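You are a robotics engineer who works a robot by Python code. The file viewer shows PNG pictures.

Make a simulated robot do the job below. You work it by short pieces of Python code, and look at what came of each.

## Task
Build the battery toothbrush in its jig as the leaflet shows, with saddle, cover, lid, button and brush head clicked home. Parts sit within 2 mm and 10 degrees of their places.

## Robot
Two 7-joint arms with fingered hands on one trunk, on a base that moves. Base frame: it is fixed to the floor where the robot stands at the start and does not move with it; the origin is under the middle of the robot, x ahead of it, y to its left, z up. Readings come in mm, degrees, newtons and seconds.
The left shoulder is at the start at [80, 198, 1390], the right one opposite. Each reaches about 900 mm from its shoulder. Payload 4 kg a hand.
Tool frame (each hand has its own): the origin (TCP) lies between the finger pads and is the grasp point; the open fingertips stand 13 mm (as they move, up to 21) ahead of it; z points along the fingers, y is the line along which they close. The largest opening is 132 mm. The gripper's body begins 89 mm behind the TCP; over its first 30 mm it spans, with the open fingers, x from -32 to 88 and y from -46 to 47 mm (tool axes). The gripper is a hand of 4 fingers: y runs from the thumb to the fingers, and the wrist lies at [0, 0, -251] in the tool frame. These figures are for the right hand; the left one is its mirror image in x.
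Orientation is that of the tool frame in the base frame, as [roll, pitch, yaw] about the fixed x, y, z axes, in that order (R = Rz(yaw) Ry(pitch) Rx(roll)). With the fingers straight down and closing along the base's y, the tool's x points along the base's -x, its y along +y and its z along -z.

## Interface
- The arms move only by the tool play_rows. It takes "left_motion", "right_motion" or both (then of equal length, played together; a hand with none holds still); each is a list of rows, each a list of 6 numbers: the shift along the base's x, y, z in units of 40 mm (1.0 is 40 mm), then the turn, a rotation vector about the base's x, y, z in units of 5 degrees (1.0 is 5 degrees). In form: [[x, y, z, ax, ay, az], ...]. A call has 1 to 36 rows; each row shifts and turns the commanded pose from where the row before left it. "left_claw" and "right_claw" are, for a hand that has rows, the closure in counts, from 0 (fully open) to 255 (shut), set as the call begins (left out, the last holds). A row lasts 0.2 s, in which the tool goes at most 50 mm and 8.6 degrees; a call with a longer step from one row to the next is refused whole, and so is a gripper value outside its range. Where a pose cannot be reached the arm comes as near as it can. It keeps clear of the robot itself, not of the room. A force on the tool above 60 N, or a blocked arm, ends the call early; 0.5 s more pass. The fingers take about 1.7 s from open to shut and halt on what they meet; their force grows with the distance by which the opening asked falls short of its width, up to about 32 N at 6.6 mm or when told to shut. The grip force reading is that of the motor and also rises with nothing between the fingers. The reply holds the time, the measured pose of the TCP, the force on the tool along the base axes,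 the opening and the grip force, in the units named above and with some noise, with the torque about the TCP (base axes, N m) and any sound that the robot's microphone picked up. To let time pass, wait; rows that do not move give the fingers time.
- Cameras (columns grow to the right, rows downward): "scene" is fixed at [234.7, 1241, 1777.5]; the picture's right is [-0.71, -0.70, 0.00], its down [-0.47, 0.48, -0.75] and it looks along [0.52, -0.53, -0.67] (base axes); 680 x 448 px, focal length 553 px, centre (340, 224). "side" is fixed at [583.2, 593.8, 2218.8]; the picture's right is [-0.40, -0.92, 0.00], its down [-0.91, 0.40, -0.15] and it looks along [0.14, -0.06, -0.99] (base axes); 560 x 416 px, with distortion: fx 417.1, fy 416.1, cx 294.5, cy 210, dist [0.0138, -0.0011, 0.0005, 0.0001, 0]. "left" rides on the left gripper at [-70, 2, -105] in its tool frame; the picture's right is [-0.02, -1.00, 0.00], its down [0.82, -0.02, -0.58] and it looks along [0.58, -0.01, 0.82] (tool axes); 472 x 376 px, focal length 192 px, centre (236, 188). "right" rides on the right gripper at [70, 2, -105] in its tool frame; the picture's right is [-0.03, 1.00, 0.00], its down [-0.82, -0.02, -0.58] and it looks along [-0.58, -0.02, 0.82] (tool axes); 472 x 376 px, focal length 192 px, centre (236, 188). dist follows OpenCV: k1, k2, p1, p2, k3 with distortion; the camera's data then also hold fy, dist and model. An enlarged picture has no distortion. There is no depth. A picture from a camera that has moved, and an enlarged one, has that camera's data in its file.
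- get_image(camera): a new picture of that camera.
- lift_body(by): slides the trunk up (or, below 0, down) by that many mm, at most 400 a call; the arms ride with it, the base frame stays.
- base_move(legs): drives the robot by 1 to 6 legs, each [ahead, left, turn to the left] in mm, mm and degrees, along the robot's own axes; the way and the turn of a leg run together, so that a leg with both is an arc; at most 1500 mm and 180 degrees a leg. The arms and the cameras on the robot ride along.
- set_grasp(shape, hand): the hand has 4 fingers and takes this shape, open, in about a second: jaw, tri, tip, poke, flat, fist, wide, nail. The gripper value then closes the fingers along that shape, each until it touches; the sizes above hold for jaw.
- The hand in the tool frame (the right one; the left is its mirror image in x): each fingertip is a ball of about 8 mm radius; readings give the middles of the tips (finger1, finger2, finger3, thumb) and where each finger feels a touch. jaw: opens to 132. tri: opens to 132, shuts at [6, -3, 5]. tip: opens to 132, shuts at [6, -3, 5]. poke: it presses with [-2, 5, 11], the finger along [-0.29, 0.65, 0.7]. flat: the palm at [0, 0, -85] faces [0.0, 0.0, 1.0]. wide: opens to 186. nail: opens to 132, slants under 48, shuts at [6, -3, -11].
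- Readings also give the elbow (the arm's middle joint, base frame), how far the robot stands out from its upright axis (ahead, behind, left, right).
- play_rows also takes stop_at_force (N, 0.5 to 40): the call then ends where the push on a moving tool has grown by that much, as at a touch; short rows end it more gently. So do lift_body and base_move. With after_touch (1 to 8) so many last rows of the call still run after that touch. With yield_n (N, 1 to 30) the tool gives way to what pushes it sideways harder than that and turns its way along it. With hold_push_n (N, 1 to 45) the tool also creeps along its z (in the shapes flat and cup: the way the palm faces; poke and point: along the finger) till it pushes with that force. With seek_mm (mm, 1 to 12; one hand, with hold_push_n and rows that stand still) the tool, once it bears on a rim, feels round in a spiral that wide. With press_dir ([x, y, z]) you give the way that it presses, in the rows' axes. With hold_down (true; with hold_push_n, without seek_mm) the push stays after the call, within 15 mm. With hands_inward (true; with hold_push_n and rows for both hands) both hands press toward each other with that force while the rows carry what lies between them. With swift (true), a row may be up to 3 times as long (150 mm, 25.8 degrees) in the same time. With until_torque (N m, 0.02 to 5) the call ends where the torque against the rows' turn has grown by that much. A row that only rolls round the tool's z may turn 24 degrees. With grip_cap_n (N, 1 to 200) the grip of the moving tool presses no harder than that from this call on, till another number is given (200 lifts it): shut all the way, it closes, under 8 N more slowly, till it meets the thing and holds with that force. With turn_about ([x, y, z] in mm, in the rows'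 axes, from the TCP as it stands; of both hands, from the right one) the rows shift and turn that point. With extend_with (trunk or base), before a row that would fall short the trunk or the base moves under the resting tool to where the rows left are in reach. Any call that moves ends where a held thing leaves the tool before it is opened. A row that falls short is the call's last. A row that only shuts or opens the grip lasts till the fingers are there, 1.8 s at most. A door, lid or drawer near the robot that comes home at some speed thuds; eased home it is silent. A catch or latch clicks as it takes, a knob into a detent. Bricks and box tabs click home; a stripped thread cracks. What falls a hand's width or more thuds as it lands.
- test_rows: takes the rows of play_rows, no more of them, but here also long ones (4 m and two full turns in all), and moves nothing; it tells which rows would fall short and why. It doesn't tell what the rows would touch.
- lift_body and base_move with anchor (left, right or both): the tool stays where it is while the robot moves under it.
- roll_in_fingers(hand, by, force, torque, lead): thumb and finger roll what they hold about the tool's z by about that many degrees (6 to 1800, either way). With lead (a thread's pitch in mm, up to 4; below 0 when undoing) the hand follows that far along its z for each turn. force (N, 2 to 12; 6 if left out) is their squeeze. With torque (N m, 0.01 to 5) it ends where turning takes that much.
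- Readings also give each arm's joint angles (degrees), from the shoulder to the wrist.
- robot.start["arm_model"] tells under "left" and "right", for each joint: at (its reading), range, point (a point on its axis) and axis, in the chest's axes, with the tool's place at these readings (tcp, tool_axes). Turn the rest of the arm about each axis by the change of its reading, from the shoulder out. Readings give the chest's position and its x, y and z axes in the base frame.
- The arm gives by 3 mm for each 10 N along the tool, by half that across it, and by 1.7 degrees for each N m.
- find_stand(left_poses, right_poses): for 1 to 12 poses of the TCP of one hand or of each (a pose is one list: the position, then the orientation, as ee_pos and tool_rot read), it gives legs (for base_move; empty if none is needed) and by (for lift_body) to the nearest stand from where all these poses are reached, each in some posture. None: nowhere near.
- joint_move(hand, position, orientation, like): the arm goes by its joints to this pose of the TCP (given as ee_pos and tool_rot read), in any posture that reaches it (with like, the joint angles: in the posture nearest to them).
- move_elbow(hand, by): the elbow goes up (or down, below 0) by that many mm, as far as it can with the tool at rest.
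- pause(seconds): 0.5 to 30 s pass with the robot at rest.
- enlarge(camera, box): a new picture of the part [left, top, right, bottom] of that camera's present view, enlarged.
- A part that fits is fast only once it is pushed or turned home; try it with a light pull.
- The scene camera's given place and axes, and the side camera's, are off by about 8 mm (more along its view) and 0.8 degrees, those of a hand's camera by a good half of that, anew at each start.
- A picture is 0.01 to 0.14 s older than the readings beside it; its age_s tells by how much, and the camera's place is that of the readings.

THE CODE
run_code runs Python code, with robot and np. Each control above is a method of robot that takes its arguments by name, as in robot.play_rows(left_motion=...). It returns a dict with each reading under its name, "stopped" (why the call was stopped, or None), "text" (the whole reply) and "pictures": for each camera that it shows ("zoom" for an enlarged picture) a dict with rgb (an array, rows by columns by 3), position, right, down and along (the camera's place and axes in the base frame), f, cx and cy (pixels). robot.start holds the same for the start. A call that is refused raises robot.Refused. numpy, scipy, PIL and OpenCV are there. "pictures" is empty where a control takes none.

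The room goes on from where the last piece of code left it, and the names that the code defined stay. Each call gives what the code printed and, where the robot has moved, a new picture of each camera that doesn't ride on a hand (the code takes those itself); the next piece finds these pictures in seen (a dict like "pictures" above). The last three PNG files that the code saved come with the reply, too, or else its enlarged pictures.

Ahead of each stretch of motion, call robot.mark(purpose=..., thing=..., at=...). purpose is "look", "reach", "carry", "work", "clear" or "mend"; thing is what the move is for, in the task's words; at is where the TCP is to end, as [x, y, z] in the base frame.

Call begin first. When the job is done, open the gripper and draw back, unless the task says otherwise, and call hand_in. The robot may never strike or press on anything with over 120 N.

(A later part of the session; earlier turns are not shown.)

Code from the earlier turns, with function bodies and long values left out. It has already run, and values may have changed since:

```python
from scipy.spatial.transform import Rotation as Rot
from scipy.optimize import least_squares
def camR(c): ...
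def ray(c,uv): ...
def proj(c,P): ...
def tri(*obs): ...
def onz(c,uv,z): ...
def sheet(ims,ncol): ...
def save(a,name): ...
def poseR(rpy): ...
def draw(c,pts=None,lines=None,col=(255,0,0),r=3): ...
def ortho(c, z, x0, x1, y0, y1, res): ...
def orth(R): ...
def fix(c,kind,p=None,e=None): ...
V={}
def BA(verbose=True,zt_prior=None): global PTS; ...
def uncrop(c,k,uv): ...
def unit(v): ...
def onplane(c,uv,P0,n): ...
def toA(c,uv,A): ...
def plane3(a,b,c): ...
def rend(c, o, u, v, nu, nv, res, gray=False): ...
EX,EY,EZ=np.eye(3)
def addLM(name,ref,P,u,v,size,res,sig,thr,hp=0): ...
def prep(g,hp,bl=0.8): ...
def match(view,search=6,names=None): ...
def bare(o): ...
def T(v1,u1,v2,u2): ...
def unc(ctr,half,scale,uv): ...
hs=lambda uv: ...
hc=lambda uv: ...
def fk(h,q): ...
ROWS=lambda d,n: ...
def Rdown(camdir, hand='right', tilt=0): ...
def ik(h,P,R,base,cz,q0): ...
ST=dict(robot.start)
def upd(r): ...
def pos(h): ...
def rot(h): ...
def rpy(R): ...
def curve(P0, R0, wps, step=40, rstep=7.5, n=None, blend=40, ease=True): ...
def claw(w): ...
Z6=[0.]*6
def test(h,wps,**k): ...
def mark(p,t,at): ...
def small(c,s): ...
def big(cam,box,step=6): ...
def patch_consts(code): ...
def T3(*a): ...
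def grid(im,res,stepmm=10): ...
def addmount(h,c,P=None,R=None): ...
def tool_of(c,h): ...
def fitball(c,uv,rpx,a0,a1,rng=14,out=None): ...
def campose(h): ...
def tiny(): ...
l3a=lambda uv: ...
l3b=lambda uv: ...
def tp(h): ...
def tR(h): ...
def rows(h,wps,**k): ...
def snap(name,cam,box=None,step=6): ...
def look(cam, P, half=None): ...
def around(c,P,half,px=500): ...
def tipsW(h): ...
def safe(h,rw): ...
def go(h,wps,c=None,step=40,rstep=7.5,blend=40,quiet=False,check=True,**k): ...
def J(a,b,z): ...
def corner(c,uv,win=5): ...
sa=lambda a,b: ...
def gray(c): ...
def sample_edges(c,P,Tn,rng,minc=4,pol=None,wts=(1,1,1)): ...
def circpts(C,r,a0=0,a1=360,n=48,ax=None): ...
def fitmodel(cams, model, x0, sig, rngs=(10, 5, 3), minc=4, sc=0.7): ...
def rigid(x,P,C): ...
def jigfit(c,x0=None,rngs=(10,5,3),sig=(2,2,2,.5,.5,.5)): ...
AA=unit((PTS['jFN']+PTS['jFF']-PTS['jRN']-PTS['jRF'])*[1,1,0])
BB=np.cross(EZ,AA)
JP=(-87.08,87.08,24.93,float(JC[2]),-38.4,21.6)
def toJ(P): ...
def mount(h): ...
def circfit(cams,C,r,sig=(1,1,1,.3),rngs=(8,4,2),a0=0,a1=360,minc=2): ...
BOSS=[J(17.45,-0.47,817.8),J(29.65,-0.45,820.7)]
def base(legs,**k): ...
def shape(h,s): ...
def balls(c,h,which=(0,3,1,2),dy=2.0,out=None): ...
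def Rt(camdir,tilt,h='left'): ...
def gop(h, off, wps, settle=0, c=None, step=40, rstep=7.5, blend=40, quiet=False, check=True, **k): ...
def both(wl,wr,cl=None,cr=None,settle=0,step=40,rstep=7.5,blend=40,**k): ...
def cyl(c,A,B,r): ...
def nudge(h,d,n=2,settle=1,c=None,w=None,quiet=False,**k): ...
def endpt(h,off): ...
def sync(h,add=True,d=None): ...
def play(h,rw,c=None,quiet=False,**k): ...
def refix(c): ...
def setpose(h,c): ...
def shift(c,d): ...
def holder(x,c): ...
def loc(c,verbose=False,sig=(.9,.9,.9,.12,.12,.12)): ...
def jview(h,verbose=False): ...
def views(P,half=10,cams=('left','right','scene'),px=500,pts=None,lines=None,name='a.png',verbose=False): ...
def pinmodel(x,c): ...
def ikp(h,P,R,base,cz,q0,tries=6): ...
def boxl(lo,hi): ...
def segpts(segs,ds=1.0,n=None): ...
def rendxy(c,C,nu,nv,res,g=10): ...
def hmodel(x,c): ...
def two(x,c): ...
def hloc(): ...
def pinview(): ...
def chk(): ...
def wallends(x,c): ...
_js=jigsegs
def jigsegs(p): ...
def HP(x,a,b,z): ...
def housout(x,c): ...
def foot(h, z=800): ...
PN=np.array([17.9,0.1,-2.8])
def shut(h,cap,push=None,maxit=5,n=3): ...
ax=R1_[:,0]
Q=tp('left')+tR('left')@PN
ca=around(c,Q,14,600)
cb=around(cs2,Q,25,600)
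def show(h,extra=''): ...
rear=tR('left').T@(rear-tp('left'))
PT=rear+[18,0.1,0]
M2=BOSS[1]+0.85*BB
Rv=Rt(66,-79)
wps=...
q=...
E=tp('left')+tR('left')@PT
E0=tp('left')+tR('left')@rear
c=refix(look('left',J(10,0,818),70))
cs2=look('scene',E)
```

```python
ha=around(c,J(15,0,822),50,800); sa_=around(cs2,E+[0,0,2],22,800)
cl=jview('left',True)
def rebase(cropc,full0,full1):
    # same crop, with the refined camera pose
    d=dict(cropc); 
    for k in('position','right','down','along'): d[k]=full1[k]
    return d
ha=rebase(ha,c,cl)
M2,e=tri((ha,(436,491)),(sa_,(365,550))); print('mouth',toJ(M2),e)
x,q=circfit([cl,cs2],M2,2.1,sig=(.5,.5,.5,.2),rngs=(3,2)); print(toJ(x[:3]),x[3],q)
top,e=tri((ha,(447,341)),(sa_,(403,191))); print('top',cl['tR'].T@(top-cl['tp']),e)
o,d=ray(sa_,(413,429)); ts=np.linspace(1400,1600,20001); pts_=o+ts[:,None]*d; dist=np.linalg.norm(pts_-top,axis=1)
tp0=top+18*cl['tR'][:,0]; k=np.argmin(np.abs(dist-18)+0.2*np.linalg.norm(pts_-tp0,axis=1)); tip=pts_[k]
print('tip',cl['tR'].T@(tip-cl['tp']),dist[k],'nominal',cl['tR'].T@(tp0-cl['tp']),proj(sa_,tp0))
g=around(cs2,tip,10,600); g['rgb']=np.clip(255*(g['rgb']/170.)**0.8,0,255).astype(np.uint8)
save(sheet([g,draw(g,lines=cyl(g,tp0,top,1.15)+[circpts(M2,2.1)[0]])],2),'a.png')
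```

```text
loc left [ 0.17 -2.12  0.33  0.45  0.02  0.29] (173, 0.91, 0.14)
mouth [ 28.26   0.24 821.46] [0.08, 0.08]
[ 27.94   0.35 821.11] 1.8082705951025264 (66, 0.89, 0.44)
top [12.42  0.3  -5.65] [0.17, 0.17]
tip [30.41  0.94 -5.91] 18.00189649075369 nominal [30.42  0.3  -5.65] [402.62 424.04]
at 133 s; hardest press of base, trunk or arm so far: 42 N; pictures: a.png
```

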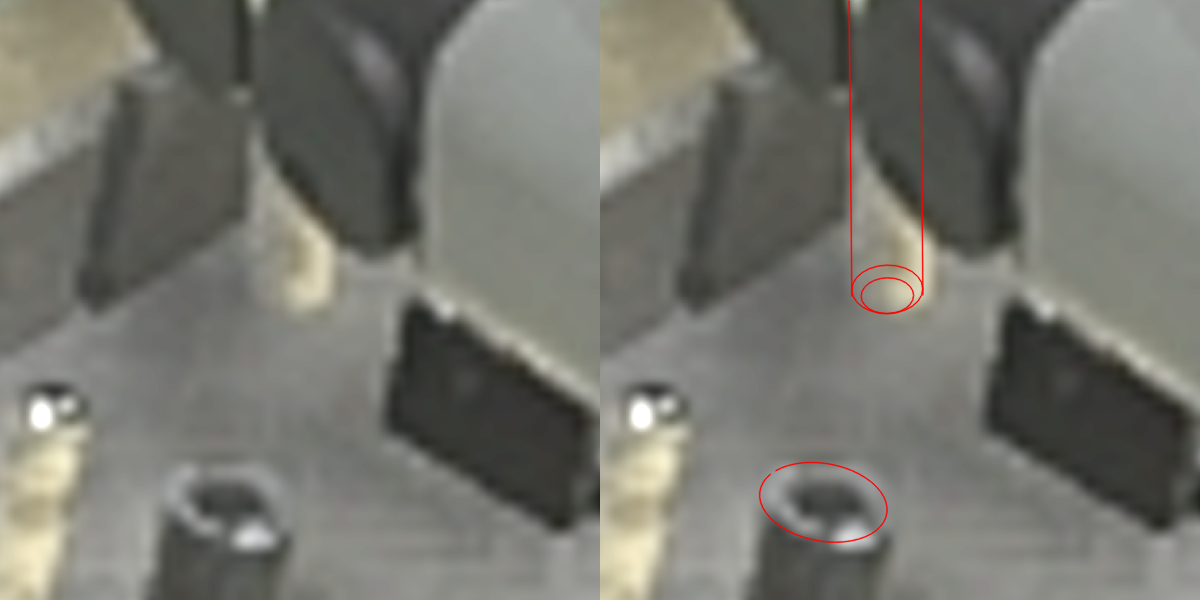

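```python
sync('left',False)
M2=onz(sa_,(365,550),820.7); print('mouth by scene',toJ(M2))
def bossring(C): return circpts(C,2.15,n=40)
def hloc2(extra,half=70,ctr=None):
    c=refix(look('left',J(25,0,818) if ctr is None else ctr,half))
    P1,T1=segpts([s for s in _js(JP)],1.0); P=np.vstack([P1,extra[0]]); Tn=np.vstack([T1,extra[1]]); C=np.array(c['position'])
    x,q=fitmodel([c],lambda x,c:(rigid(x,P,C),Tn),np.zeros(6),(1,1,1,.03,.03,.03),rngs=(8,4,2),sc=0.4)
    Rx=Rot.from_rotvec(np.radians(x[3:])).as_matrix(); inv=lambda Q: Rx.T@(Q-C-x[:3])+C
    d=dict(c); d['position']=inv(C); d['right'],d['down'],d['along']=camR(c)@Rx; d['tp']=inv(c['tp']); d['tR']=Rx.T@c['tR']; d['q']=q
    print('fit',x,q); return d
cl=hloc2(bossring(M2),half=85,ctr=J(45,0,818))
ha=rebase(ha,c,cl)
print('mouth by hand',toJ(onz(ha,(436,491),820.7)))
top,e=tri((ha,(447,341)),(sa_,(403,191))); print('top',cl['tR'].T@(top-cl['tp']),e)
save(draw(around(cl,J(45,0,822),60,900),lines=_js(JP)+[bossring(M2)[0]]),'a.png')
```

```text
mouth by scene [ 29.08   0.66 820.7 ]
fit [ 0.38  0.07  0.69  0.09 -0.01  0.1 ] (199, 0.88, 0.13)
mouth by hand [ 29.    0.4 820.7]
top [13.14  0.19 -4.64] [0.02, 0.02]
at 133 s; hardest press of base, trunk or arm so far: 42 N; pictures: a.png
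```

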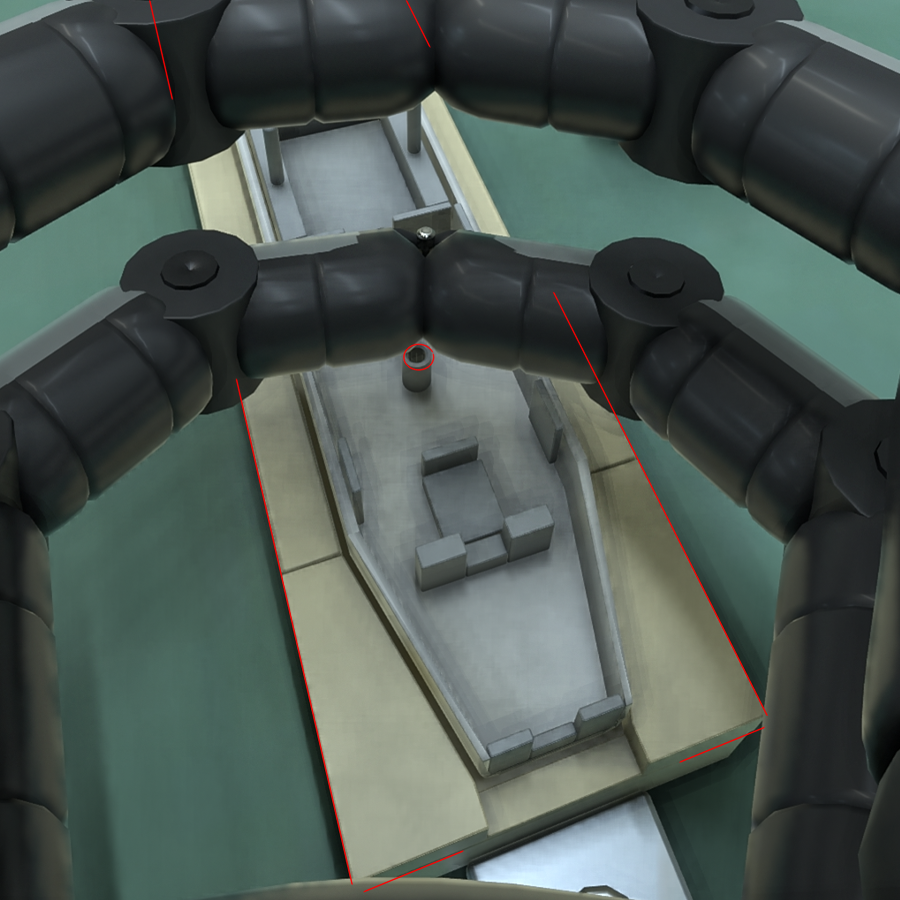

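```python
M2,e=tri((ha,(436,491)),(sa_,(365,550))); print(toJ(M2),e)
PT=cl['tR'].T@(top-cl['tp'])+[18,0.4,0]; setpose('left',cl); FR=unit(tR('left')[:,2]*[1,1,0]); SD=np.cross(EZ,FR)
print('tip-mouth',tp('left')+tR('left')@PT-M2)
REF=cl
def track(ref,ctr,half=22):
    # hand's shift from the housing's nose features, by matching against the reference view
    c=refix(look('left',J(45,0,818),85))
    P1,T1=segpts([s for s in _js(JP)[1:5]]+[(J(SEAM,s*18,JP[3]),J(SEAM,s*24,JP[3])) for s in(1,-1)]*3+[(J(FRONT,s*13,JP[3]),J(FRONT,s*23,JP[3])) for s in(1,-1)]*2,1.0)
    x,q=fitmodel([c],lambda x,c:(P1+x,T1),np.zeros(3),(1,1,1),rngs=(8,4,2),sc=0.4); return shift(c,-x),x,q
x,q=fitmodel([cl],lambda x,c:segpts([(J(x[0],s*18,JP[3]),J(x[0],s*24,JP[3])) for s in(1,-1)]+[(J(x[1],s*13,JP[3]),J(x[1],s*23,JP[3])) for s in(1,-1)],n=8),[52.2,86.0],[1,1],rngs=(7,3,2)); print(x,q); SEAM,FRONT=x
c0,x,q=track(cl,None); print(x,q,c0['tp']-cl['tp']); DB=cl['tp']-c0['tp']
def state():
    c,x,q=track(None,None); c=shift(c,DB); setpose('left',c); d=c['tp']+c['tR']@PT-M2
    print('fit',x,q,'tip: front %.2f side %.2f up %.2f'%(d@FR,d@SD,d[2]))
    cs2=look('scene',M2); g=around(cs2,M2+[0,0,6],12,600); g['rgb']=np.clip(255*(g['rgb']/170.)**0.8,0,255).astype(np.uint8)
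    A_=c['tp']+c['tR']@PT; B_=c['tp']+c['tR']@(PT-[18,0.4,0])
    save(sheet([g,draw(g,[B_],lines=cyl(g,A_,B_,1.15)+[circpts(M2,2.1)[0]]),draw(around(c,B_,12,600),[B_])],3),'a.png'); return d
nudge('left',M2+0.25*FR+[0,0,1.0]-(tp('left')+tR('left')@PT),3,2)
d=state()
```

```text
[ 28.99   0.49 820.77] [0.11, 0.11]
tip-mouth [-0.09 -1.56  7.7 ]
[52.32 85.93] (31, 0.94, 0.17)
[ 0.07  0.02 -0.05] (198, 0.81, 0.26) [-0.07 -0.02  0.05]
l t 133.6 P [798.06 159.1  851.67] rpy [-179.98   78.92 -113.95] F [-0.5, 0.1, -0.6] T [0.01, 0.02, 0.01] w 0.0 g 5.3 stop: None 
   > left_mean force: [0.58, -0.06, -0.11]
   > left_touch: [-, [18.3, 1.9, -4.0], [18.9, -1.8, -3.5], -]
fit [ 0.07 -0.63  0.08] (184, 0.9, 0.21) tip: front 1.15 side 0.57 up 1.11
at 134 s; hardest press of base, trunk or arm so far: 42 N; pictures: scene, side, a.png
```

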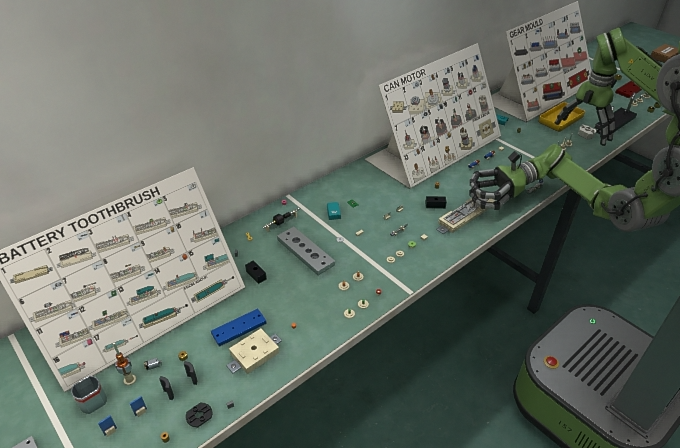

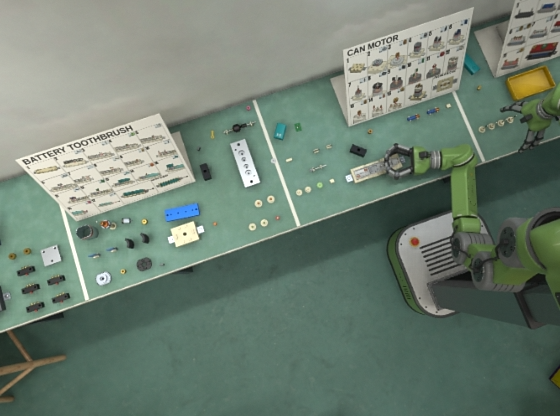

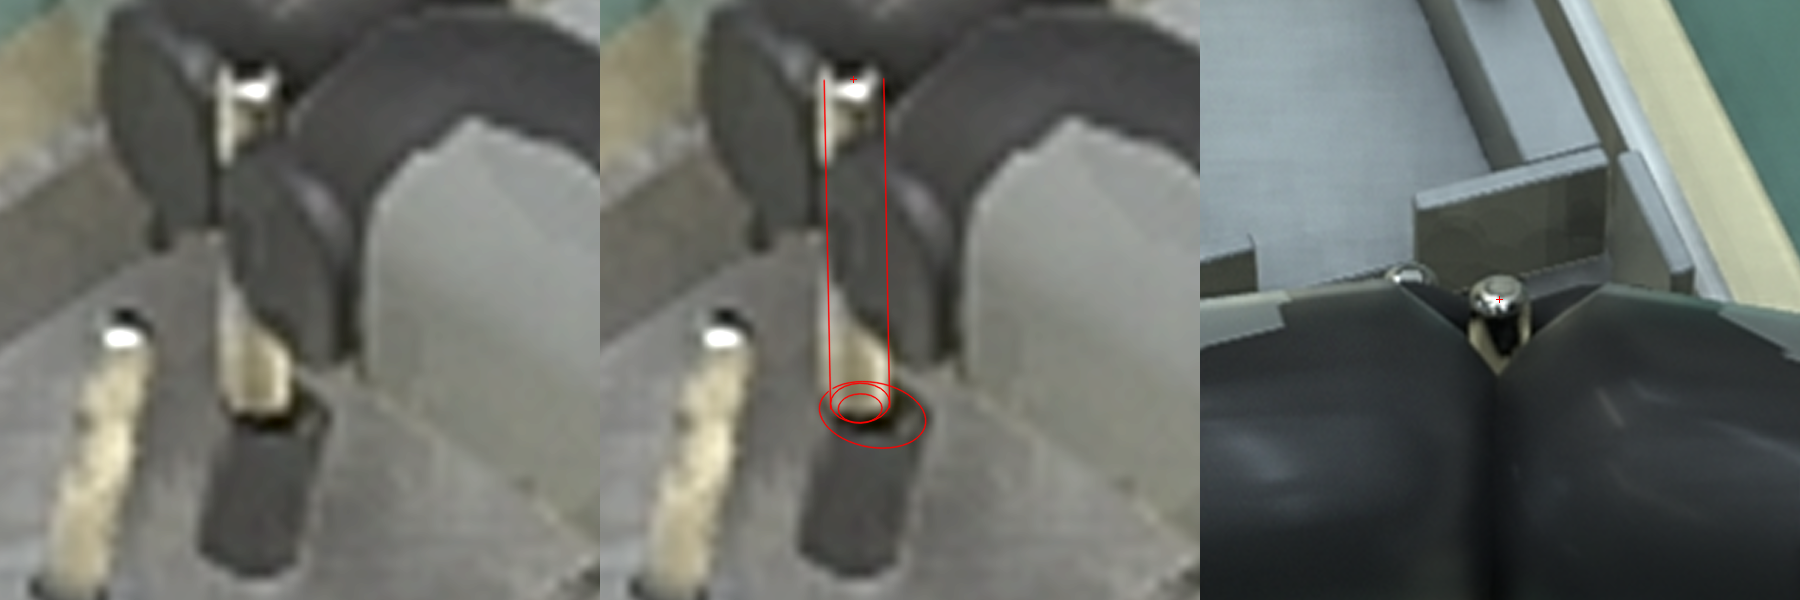

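```python
PT=PT-[0,0.15,0]
nudge('left',-0.9*FR-0.4*SD-[0,0,0.7],1,2)
d=state()
```

```text
l t 134.3 P [798.09 158.86 850.89] rpy [ 179.88   78.85 -114.03] F [1.0, 0.0, -0.8] T [0.0, 0.01, -0.01] w 0.0 g 5.3 stop: None 
   > left_mean force: [-0.02, -0.04, 0.04]
   > left_touch: [-, [18.1, 1.2, -3.6], [18.6, -0.5, -4.3], -]
fit [-0.14 -0.1   0.07] (167, 0.93, 0.36) tip: front 0.50 side -0.11 up 0.35
at 134 s; hardest press of base, trunk or arm so far: 42 N; pictures: scene, side, a.png
```

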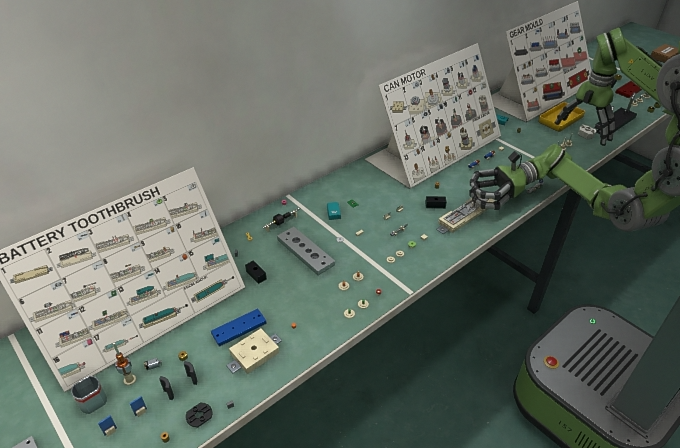

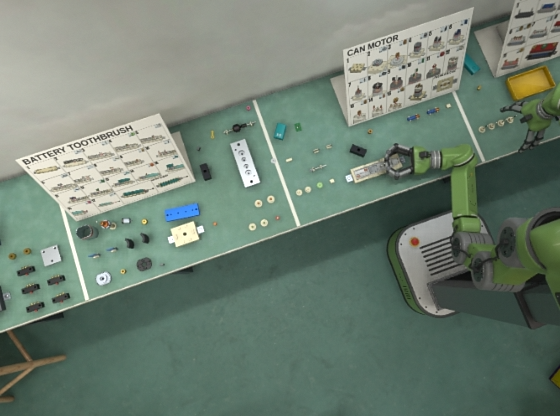

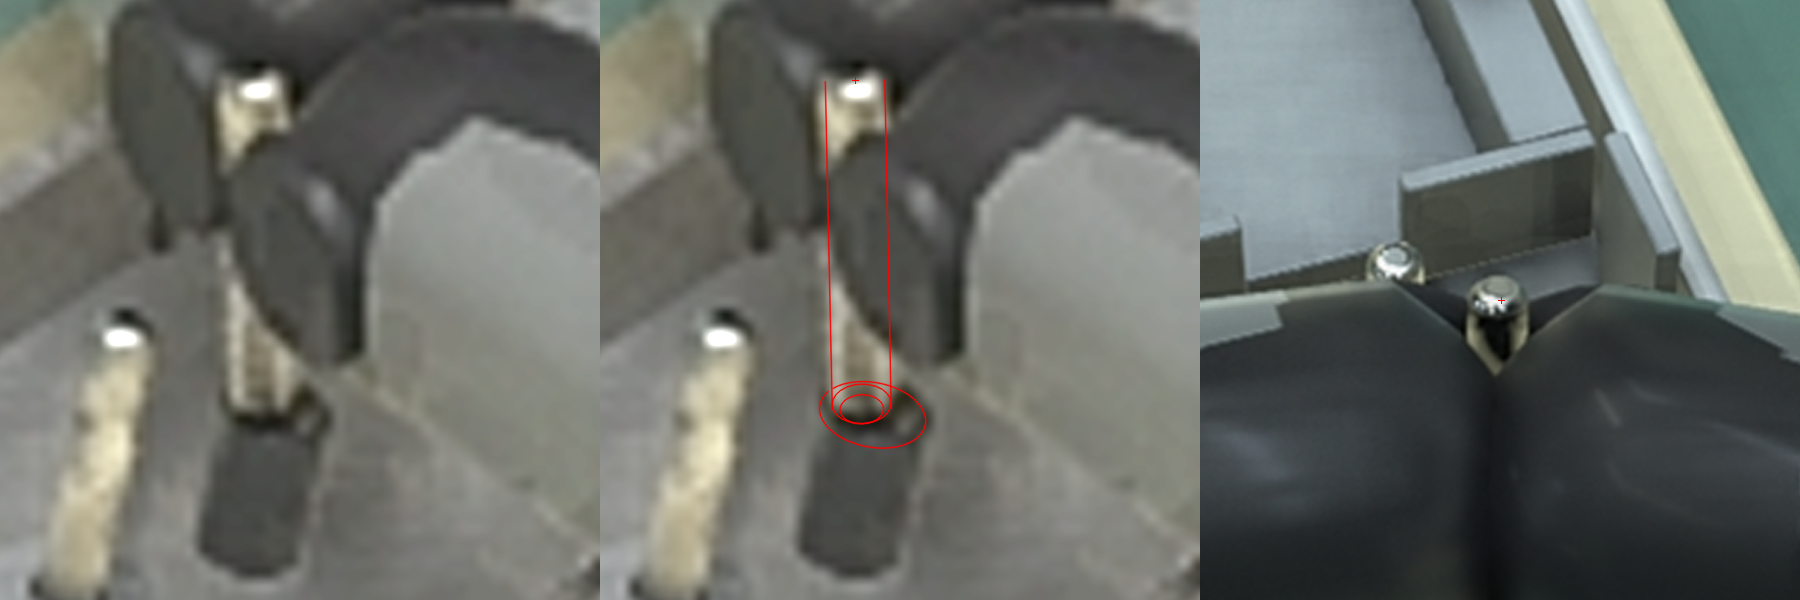

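```python
mark('work','pin 2',tp('left')-[0,0,3.3])
def seq(h,ds,settle=2,c=None,quiet=False,**k):
    return play(h,[list(map(float,np.r_[np.array(d,float)/40,0,0,0])) for d in ds]+[Z6]*settle,c,quiet,**k)
seq('left',[-0.4*FR+0.1*SD-0.3*EZ,-0.15*FR-0.7*EZ,-0.15*FR-0.7*EZ,-0.15*FR-0.6*EZ],stop_at_force=2)
d=state()
```

```text
l t 135.7 P [797.48 157.97 848.43] rpy [ 179.83   78.7  -114.13] F [-1.1, 0.0, -0.4] T [0.04, 0.03, 0.0] w 0.0 g 5.3 stop: None 
   > left_mean force: [-0.54, -0.09, 0.36]
   > left_touch: [-, [18.5, 1.0, -4.5], [18.7, -1.2, -3.6], -]
fit [0.32 0.38 0.12] (179, 0.85, 0.27) tip: front -1.27 side 0.32 up -2.13
at 136 s; hardest press of base, trunk or arm so far: 42 N; pictures: scene, side, a.png
```

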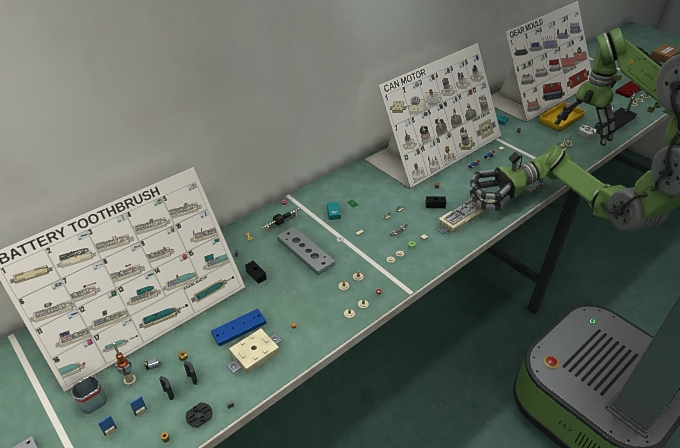

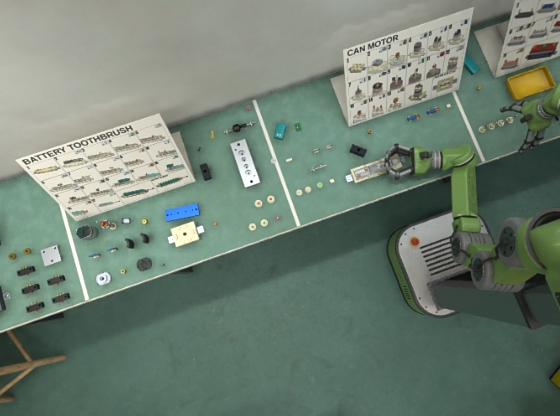

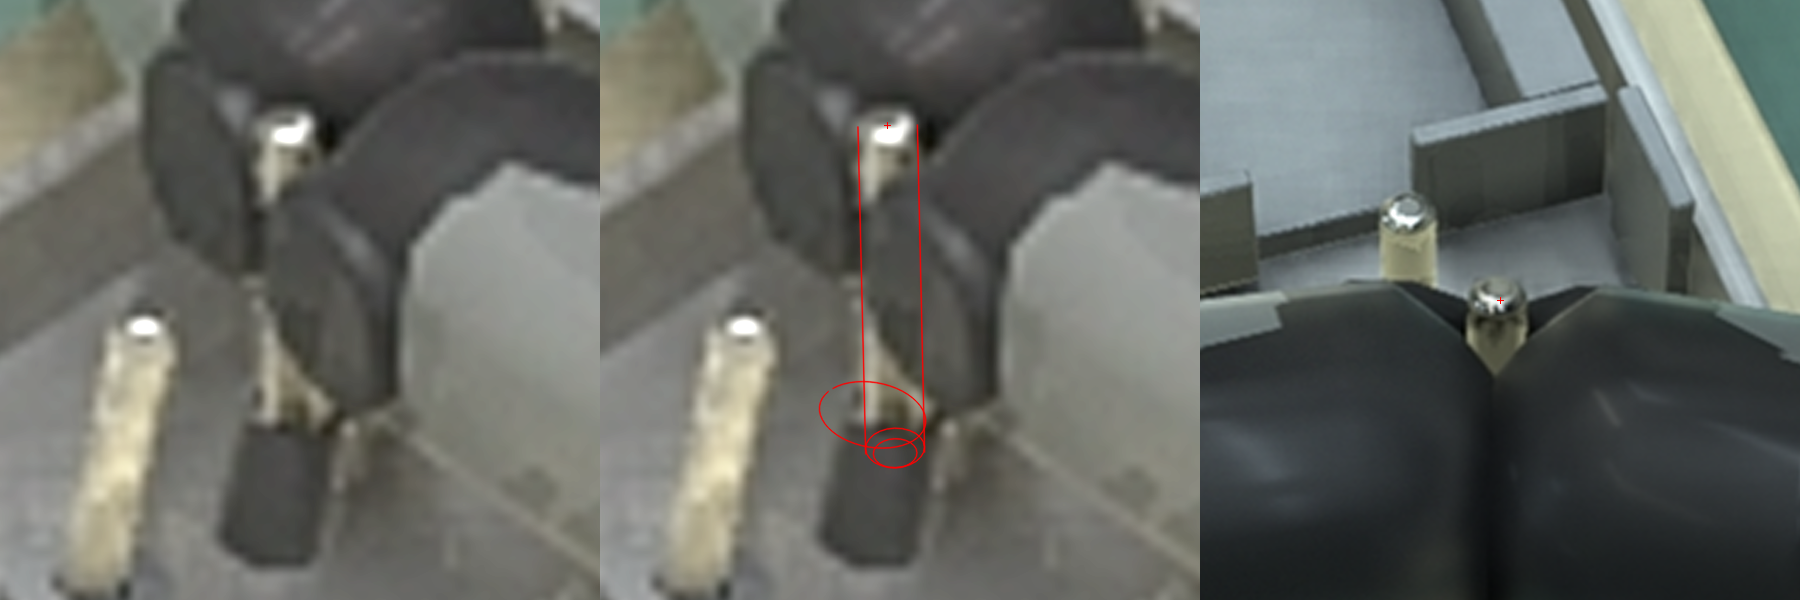

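```python
seq('left',[-0.6*EZ+0.1*FR,-0.6*EZ+0.1*FR],stop_at_force=2.5)
d=state()
if d[2]<-2.7:
    mark('clear','pin 2',tp('left'))
    play('left',[Z6]*2,c=claw(9))
    d=state()
```

```text
l t 136.7 P [797.01 157.68 847.27] rpy [ 179.98   78.72 -113.98] F [0.6, -0.2, 0.9] T [-0.03, -0.01, 0.03] w 0.0 g 4.8 stop: None 
   > left_mean force: [-0.08, 0.36, 0.97]
   > left_touch: [-, [17.7, 0.7, -3.5], [18.4, -0.7, -4.1], -]
fit [ 0.05 -0.1  -0.52] (169, 0.9, 0.27) tip: front -1.16 side 0.56 up -2.66
at 137 s; hardest press of base, trunk or arm so far: 42 N; pictures: scene, side, a.png
```

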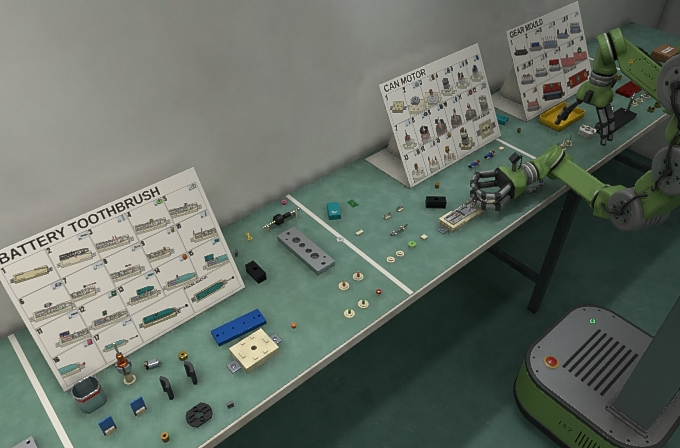

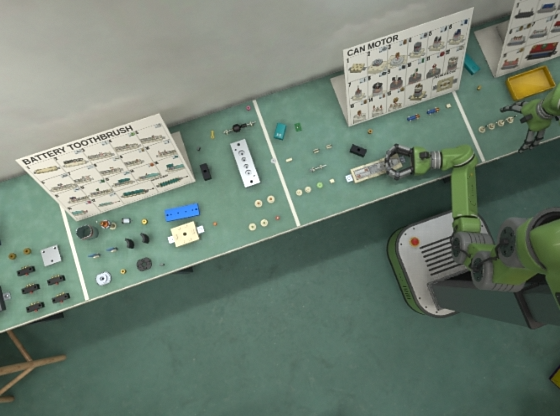

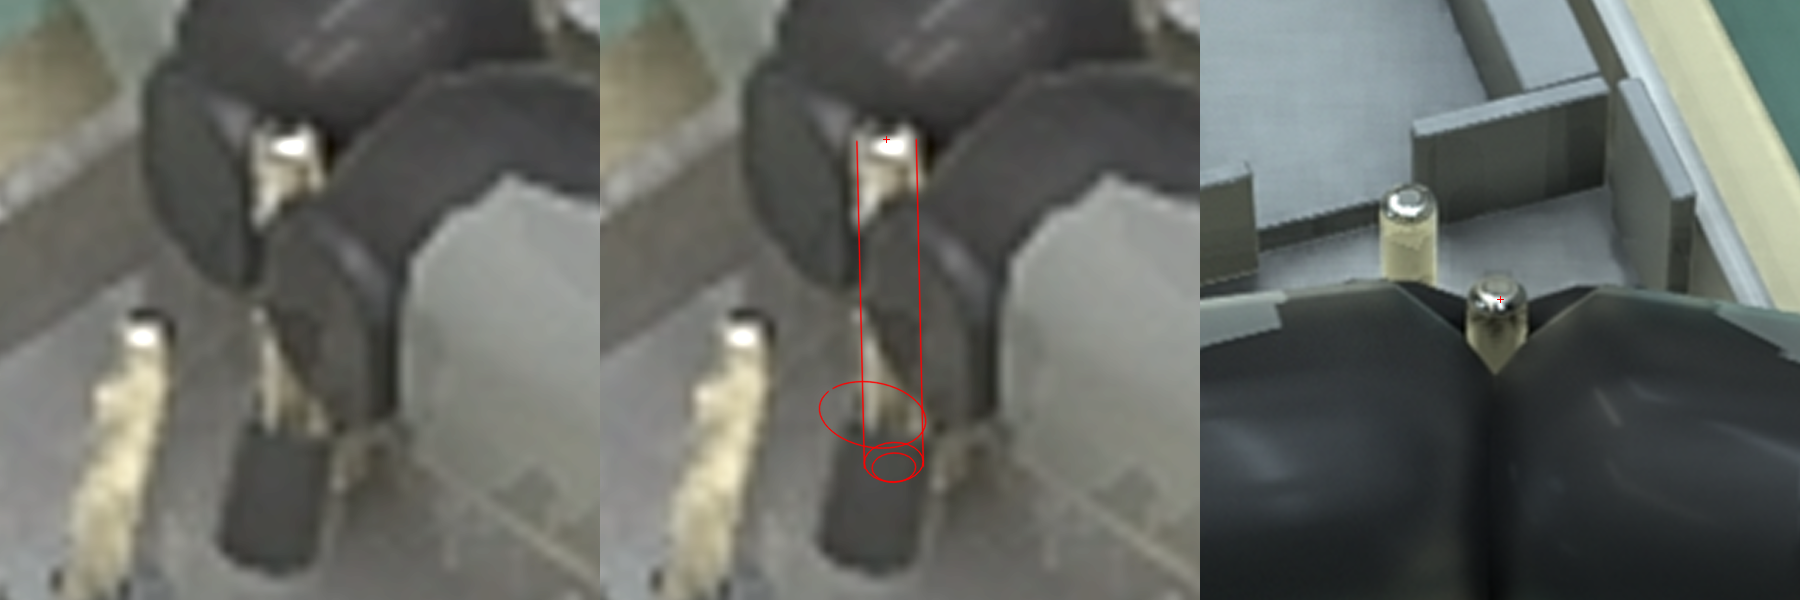

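```python
mark('clear','pin 2',tp('left'))
play('left',[Z6]*2,c=claw(9))
d=state()
# plan: green gear
GG,q=fitmodel([V['SA'],V['CA']],lambda x,c:circpts(x[:3],x[3]),[822.4,380.2,810.5,9.4],[1,1,1,.3],rngs=(5,3,2)); print(GG,q)
cg=V['L9']
save(sheet([around(V['CA'],GG[:3],13,500),around(V['L8'],GG[:3],13,500),around(V['L9'],GG[:3],13,500)],3),'b.png')
```

```text
l t 137.9 P [796.92 157.73 847.58] rpy [-179.9    78.78 -113.86] F [0.1, 0.7, 0.9] T [-0.02, 0.02, 0.0] w 9.1 g 0.0 stop: None 
   > left_mean force: [-0.1, 0.18, 0.68]
   > left_touch: [-, -, [25.6, -17.8, -10.6], -]
fit [ 0.19 -0.    0.04] (209, 0.86, 0.35) tip: front -1.27 side 0.74 up -2.92
[822.4  379.57 808.66   9.65] (95, 0.99, 0.12)
at 138 s; hardest press of base, trunk or arm so far: 42 N; pictures: scene, side, a.png, b.png
```

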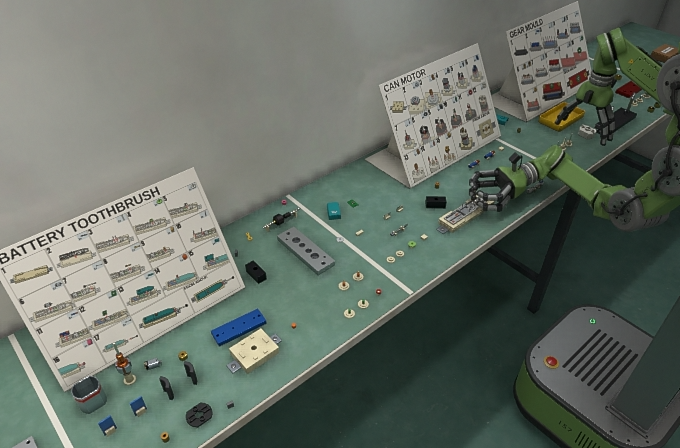

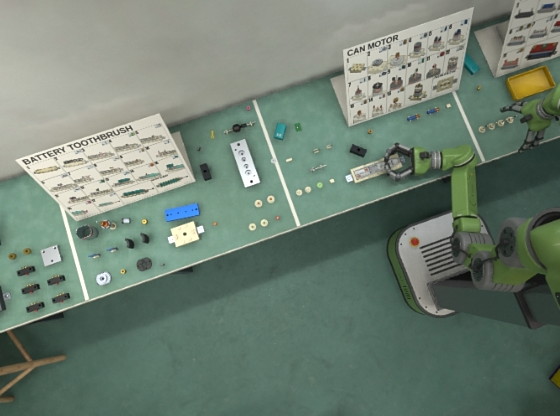

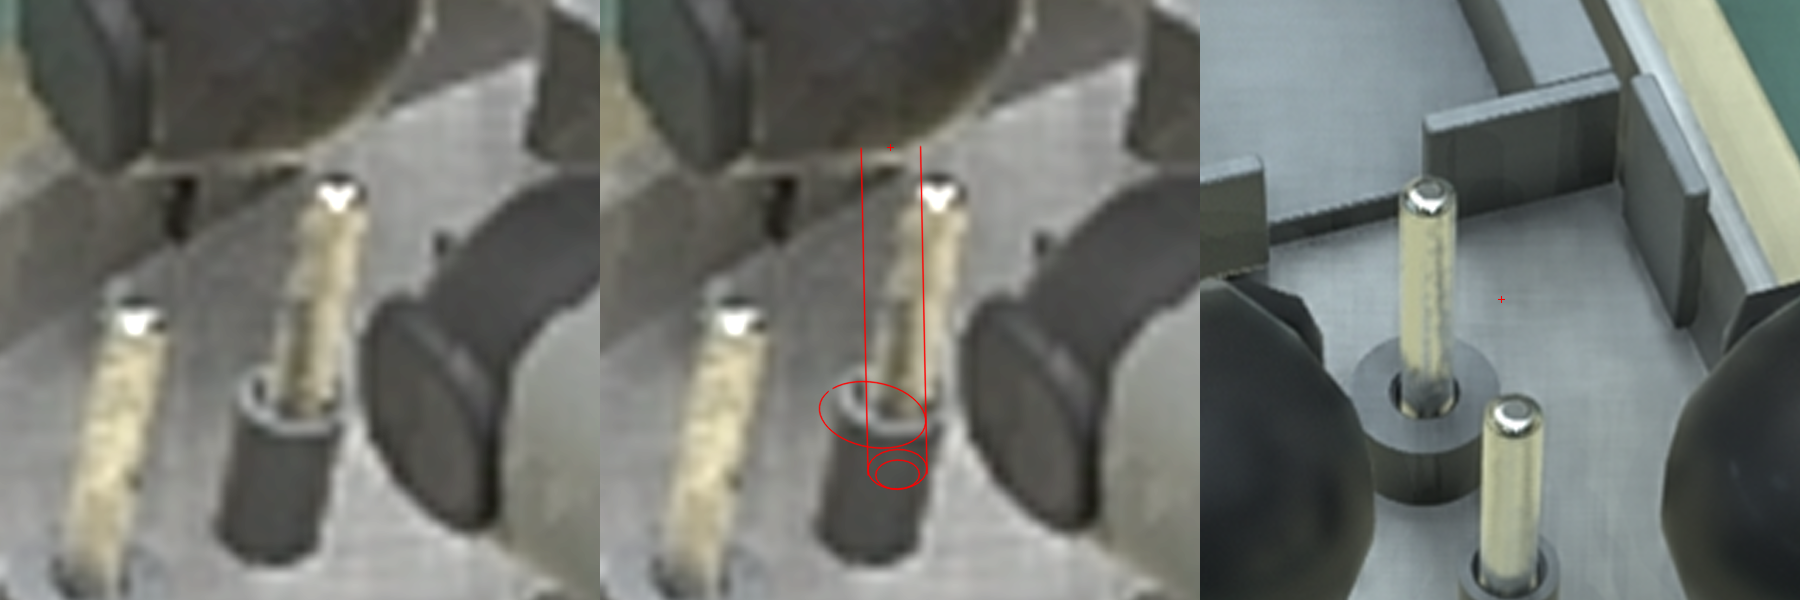

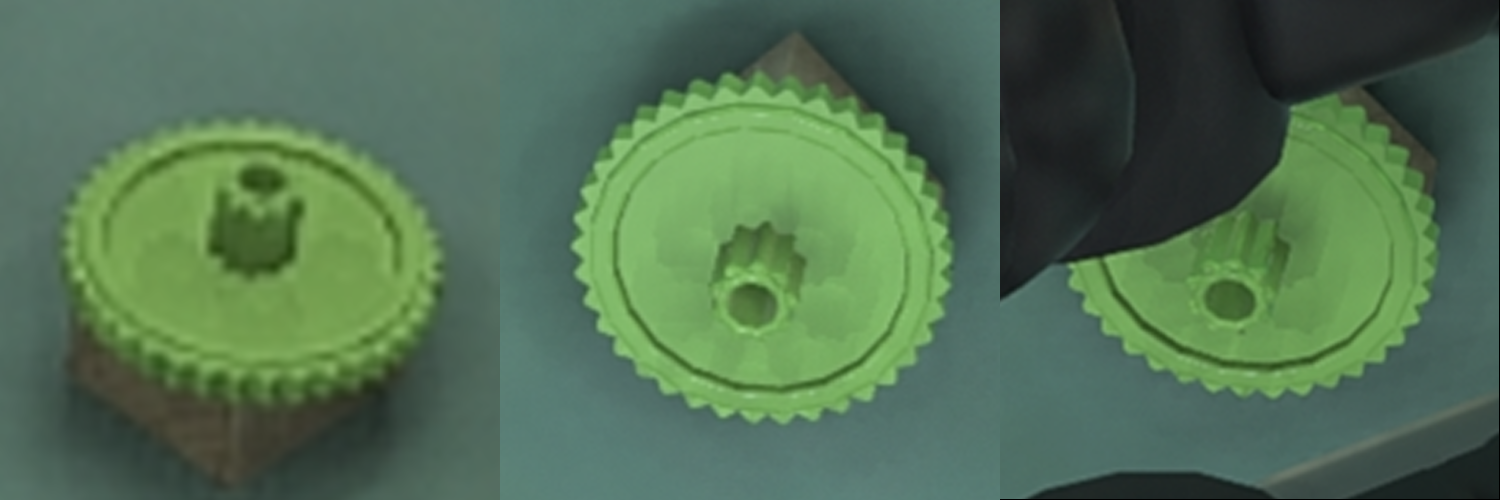

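```python
def legs_to(x,y,hd=None):
    X,Y,Hd=ST['robot x, y, heading']; t=np.radians(Hd); d=np.array([x-X,y-Y])
    return [[float(d@[np.cos(t),np.sin(t)]),float(d@[-np.sin(t),np.cos(t)]),0.0 if hd is None else float(hd-Hd)]]
PNN=np.array([-17.9,0,-2.8]); Rg=Rt(88,4); GC=np.array([822.4,379.6,807.4])
X,Y,_=ST['robot x, y, heading']; db=np.array([382-X,110-Y,0])
mark('reach','green gear',GC-Rg@PNN)
E=tp('left')+tR('left')@PT
go('left',[(tp('left')+[0,0,28],None),(M2+[0,0,55]-Rt(80,-50)@PT,Rt(80,-50)),(GC-db+[0,0,62]-Rg@PNN,Rg)],step=22,rstep=7.5,blend=14)
base(legs_to(382,110))
gop('left',PNN,[(GC+[0,0,25],Rg),(GC+[0,0,9],Rg)],step=16,blend=8,settle=2,c=claw(22))
print(ST['left_fingertips'],ST['left_joint angles'])
def gearm(x,c): return circpts(x[:3],9.45,n=72)
c=refix(look('left',GC,40)); cr=jview('right',True)
save(sheet([draw(around(c,GC+[0,-10,3],30,700),[GC+[0,0,6.9]],lines=[circpts(GC+[0,0,2.3],9.7)[0]]+foot('left',807.5)),around(cr,J(22,0,825),22,700)],2),'a.png')
```

```text
l t 141.4 P [769.1  141.8  867.66] rpy [179.95  -3.91 -91.79] F [-0.6, -0.2, -0.8] T [-0.02, 0.01, -0.04] w 8.9 g 0.1 stop: None 
base [377.5, 107.4, -4.5] None L [821.19 362.67 867.08] R [765.04 -56.89 903.71]
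l t 145.1 P [821.56 360.95 815.61] rpy [179.95  -3.86 -92.04] F [-0.1, 0.5, -0.7] T [-0.05, -0.01, -0.01] w 21.2 g 0.1 stop: None pt [822.2  378.98 817.2 ]
   > left_mean force: [-0.33, -0.35, -0.38]
[[-17.1, 18.5, -10.8], [18.2, 19.5, -11.6], [18.4, -18.8, -10.1], [-17.8, -18.7, -11.1]] [17.5, -25.9, 59.1, 73.2, 55.6, -137.0, -142.0]
loc right [ 0.08  0.21 -0.46 -0.   -0.12  0.12] (325, 1.0, 0.15)
at 145 s; hardest press of base, trunk or arm so far: 42 N; pictures: scene, side, a.png
```

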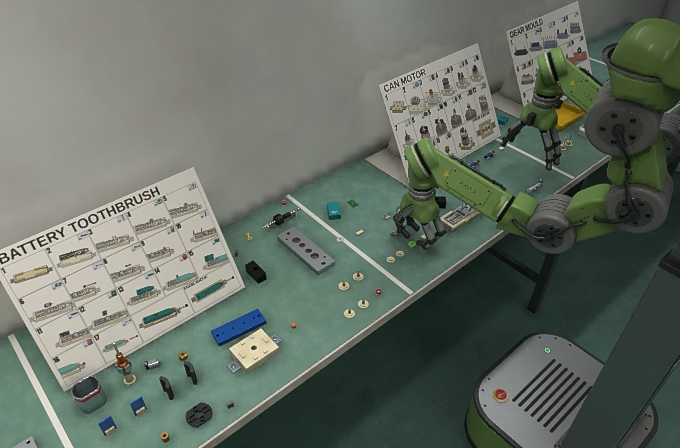

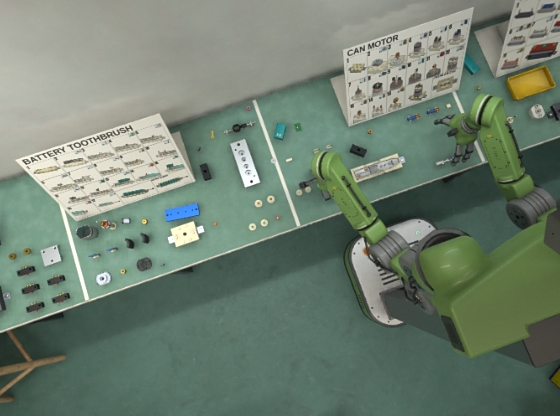

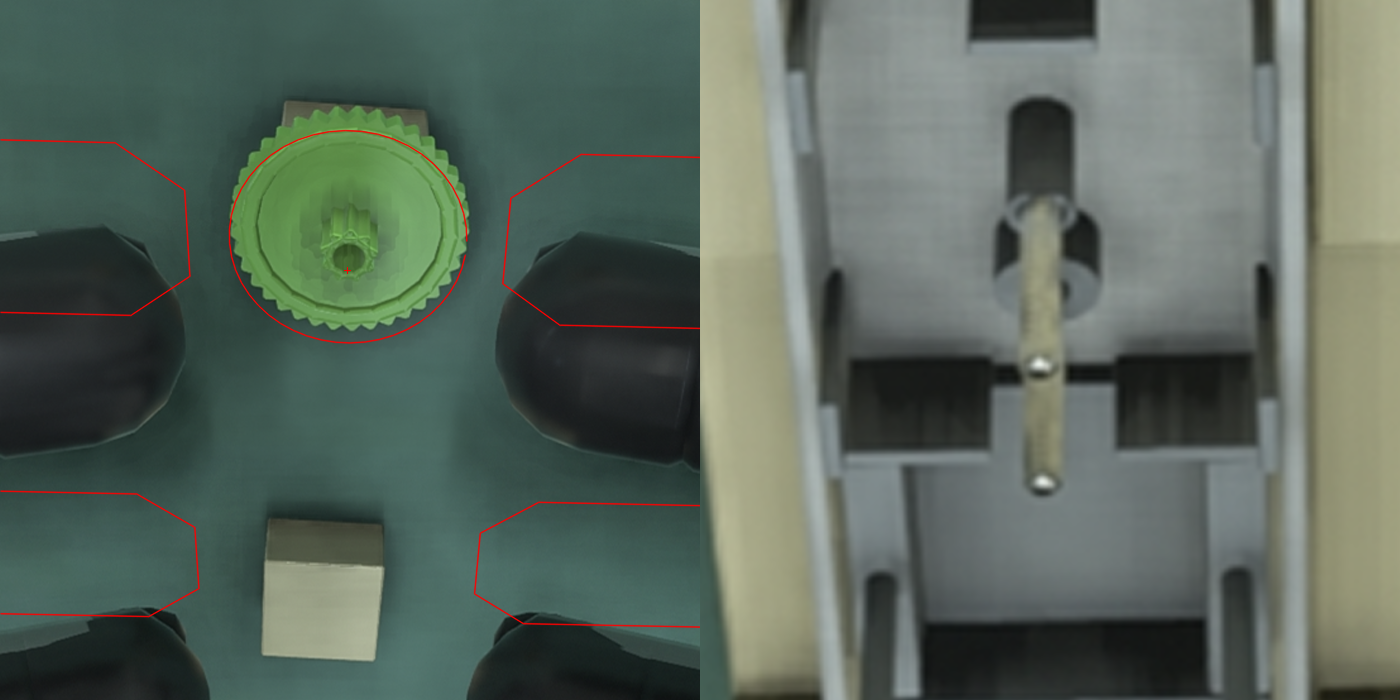

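```python
def rect(C,u,v,hu,hv,n=10,m=0.8):
    C=np.array(C,float); return segpts([(C+s*hu*u-m*hv*v,C+s*hu*u+m*hv*v) for s in(1,-1)]+[(C+s*hv*v-m*hu*u,C+s*hv*v+m*hu*u) for s in(1,-1)],n=n)
xp,q=fitmodel([V['SA'],V['CA']],lambda x,c:rect(x[:3],AA,BB,x[3],x[4]),[818.5,334.8,807.5,6.7,6.0],[1,1,1,.5,.5],rngs=(5,3,2)); print('pad',xp,q)
xg,q=fitmodel([V['SA'],V['CA']],lambda x,c:circpts(x[:3],x[3]),[822.4,379.6,809.6,7.3],[1,1,1,.3],rngs=(3,2),minc=1.5); print('ring',xg,q)
ca=around(c,GC+[0,-10,3],30,700)
pp=np.array([xp[:3]+a*xp[3]*AA+b*xp[4]*BB for a,b in((-1,-1),(-1,1),(1,1),(1,-1))]+[np.r_[(xp[:3]-xp[3]*AA+b*xp[4]*BB)[:2],800] for b in(-1,1)])
uv=np.array([(264,561),(384,566),(375,661),(262,655),(269,519),(383,523)])
s=least_squares(lambda d:(proj(shift(ca,d),pp)-uv).ravel(),np.zeros(3)); print('hand shift',s.x,s.fun)
c2=shift(ca,s.x)
print('bore',tri((c2,(348,258)),(around(V['CA'],GG[:3],13,500),(260,179))))
x,q=fitmodel([shift(c,s.x),V['CA'],V['SA']],lambda x,c:circpts(x[:3],x[3]),[822.4,380,809.6,7.3],[1,1,1,.3],rngs=(5,3,2),minc=1.5); print('ring3',x,q)
rr=around(cr,J(22,0,825),22,700); cs2=look('scene',J(22,0,825)); sa2=around(cs2,J(22,0,825),16,600)
save(sheet([around(V['SA'],GC,13,500),sa2,grid(rend(shift(c,s.x),np.array([822.4,379.6,809.6]),AA,BB,501,501,0.05),0.05,2)],3),'a.png')
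```

```text
pad [818.61 334.67 806.67   6.64   5.99] (80, 1.0, 0.09)
ring [822.23 379.82 810.48   6.97] (73, 0.97, 0.17)
hand shift [-0.11 -0.28  0.53] [ 0.85 -0.81  0.21  0.94 -0.81 -0.21 -0.72 -0.24 -0.43 -1.19  0.83  1.5 ]
bore (array([822.34, 379.79, 813.94]), [0.1, 0.1])
ring3 [822.42 380.46 809.88   7.46] (100, 0.82, 0.38)
at 145 s; hardest press of base, trunk or arm so far: 42 N; pictures: a.png
```

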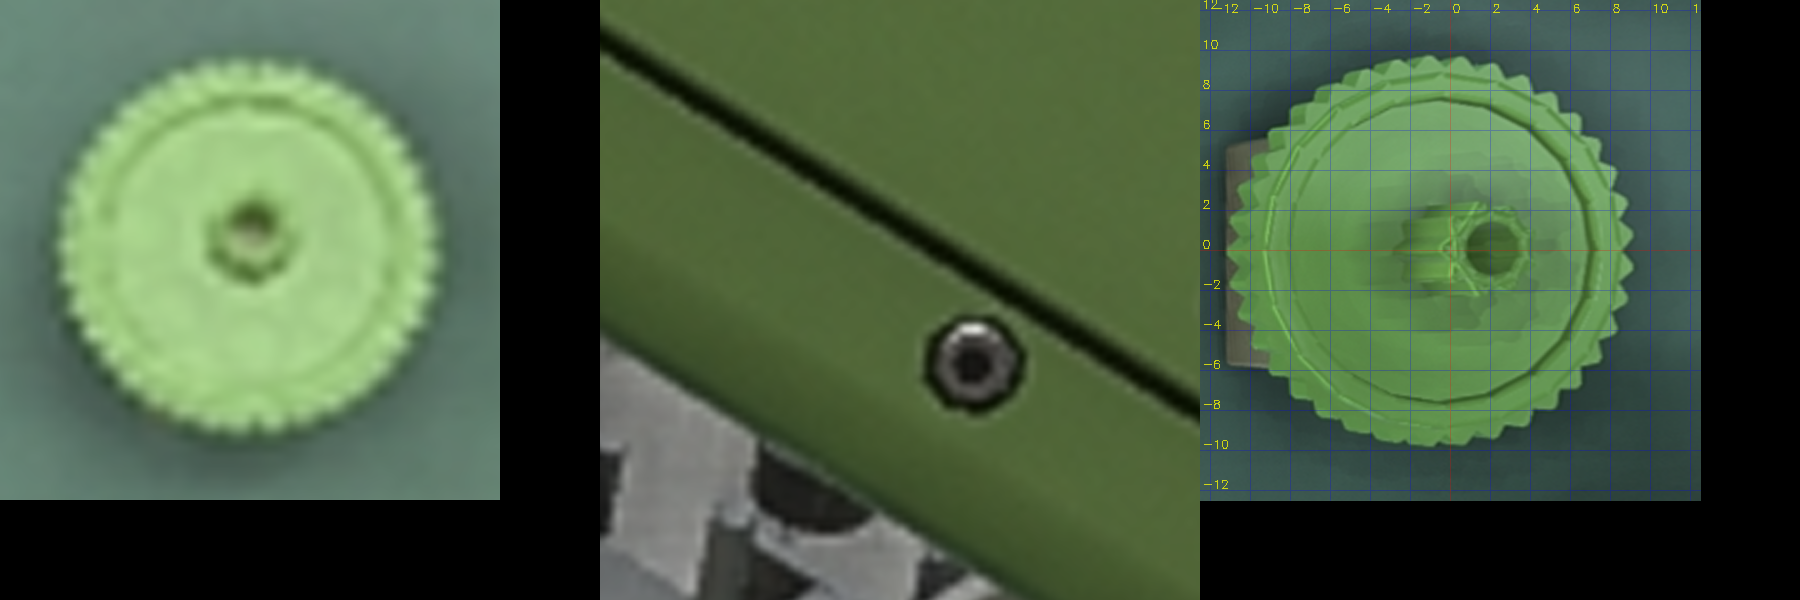

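```python
setpose('left',shift(c,s.x)); GC=np.array([822.35,379.85,806.5])
gop('left',PNN,[(GC,Rg)],step=5,settle=2,check=False)
def padloc():
    c=refix(look('left',GC+[0,-15,0],40))
    x,q=fitmodel([c],lambda x,c:(np.vstack([rect(xp[:3],AA,BB,xp[3],xp[4])[0],circpts([822.35,379.85,809.3],7.45)[0]])+x,np.vstack([rect(xp[:3],AA,BB,xp[3],xp[4])[1],circpts([0,0,0],7.45)[1]])),np.zeros(3),[.5,.5,.5],rngs=(8,4,2),minc=2); print(x,q); return shift(c,-x)
c=padloc(); print('nail rel gear',c['tp']+c['tR']@PNN-GC)
shut('left',5)
GGR=dict(tp=tp('left'),tR=tR('left'))
c=refix(look('left',GC,22)); ims=[around(c,GC+[0,0,3],16,550)]
mark('carry','green gear',BOSS[0]+[0,0,8])
nudge('left',(0,0,14),3,0)
Q=tp('left')+tR('left')@PNN
c=refix(look('left',Q,22)); ims+=[around(c,Q+[0,0,3],16,550),around(look('scene',Q),Q+[0,0,3],24,550)]
save(sheet(ims,3),'a.png')
```

```text
l t 146.4 P [821.63 361.56 804.63] rpy [-179.85   -4.1   -92.02] F [0.7, -0.1, -0.2] T [0.01, 0.01, 0.01] w 21.2 g 0.2 stop: None pt [822.26 379.6  806.15]
   > left_mean force: [0.27, -0.45, 0.19]
[-0.01  0.2   0.08] (88, 0.89, 0.33)
nail rel gear [-0.08 -0.45 -0.43]
l t 147.5 P [821.56 361.32 804.37] rpy [-179.87   -4.08  -92.02] F [-0.7, 0.4, -0.4] T [0.0, -0.02, -0.02] w 8.5 g 4.6 stop: None (0)
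   > left_mean force: [0.25, 0.04, 0.2]
   tips [[-18.3, 16.3, -10.5], [17.9, 7.1, -10.4], [17.9, -7.0, -10.2], [-18.2, -16.0, -10.1]]
l t 148.6 P [821.26 361.75 817.91] rpy [-179.81   -4.1   -92.06] F [-0.2, 0.1, 0.7] T [-0.01, -0.04, -0.02] w 6.1 g 4.9 stop: None 
   > left_touch: [[-19.0, 9.6, -4.0], -, -, [-16.9, -9.0, -3.3]]
at 149 s; hardest press of base, trunk or arm so far: 42 N; pictures: scene, side, a.png
```

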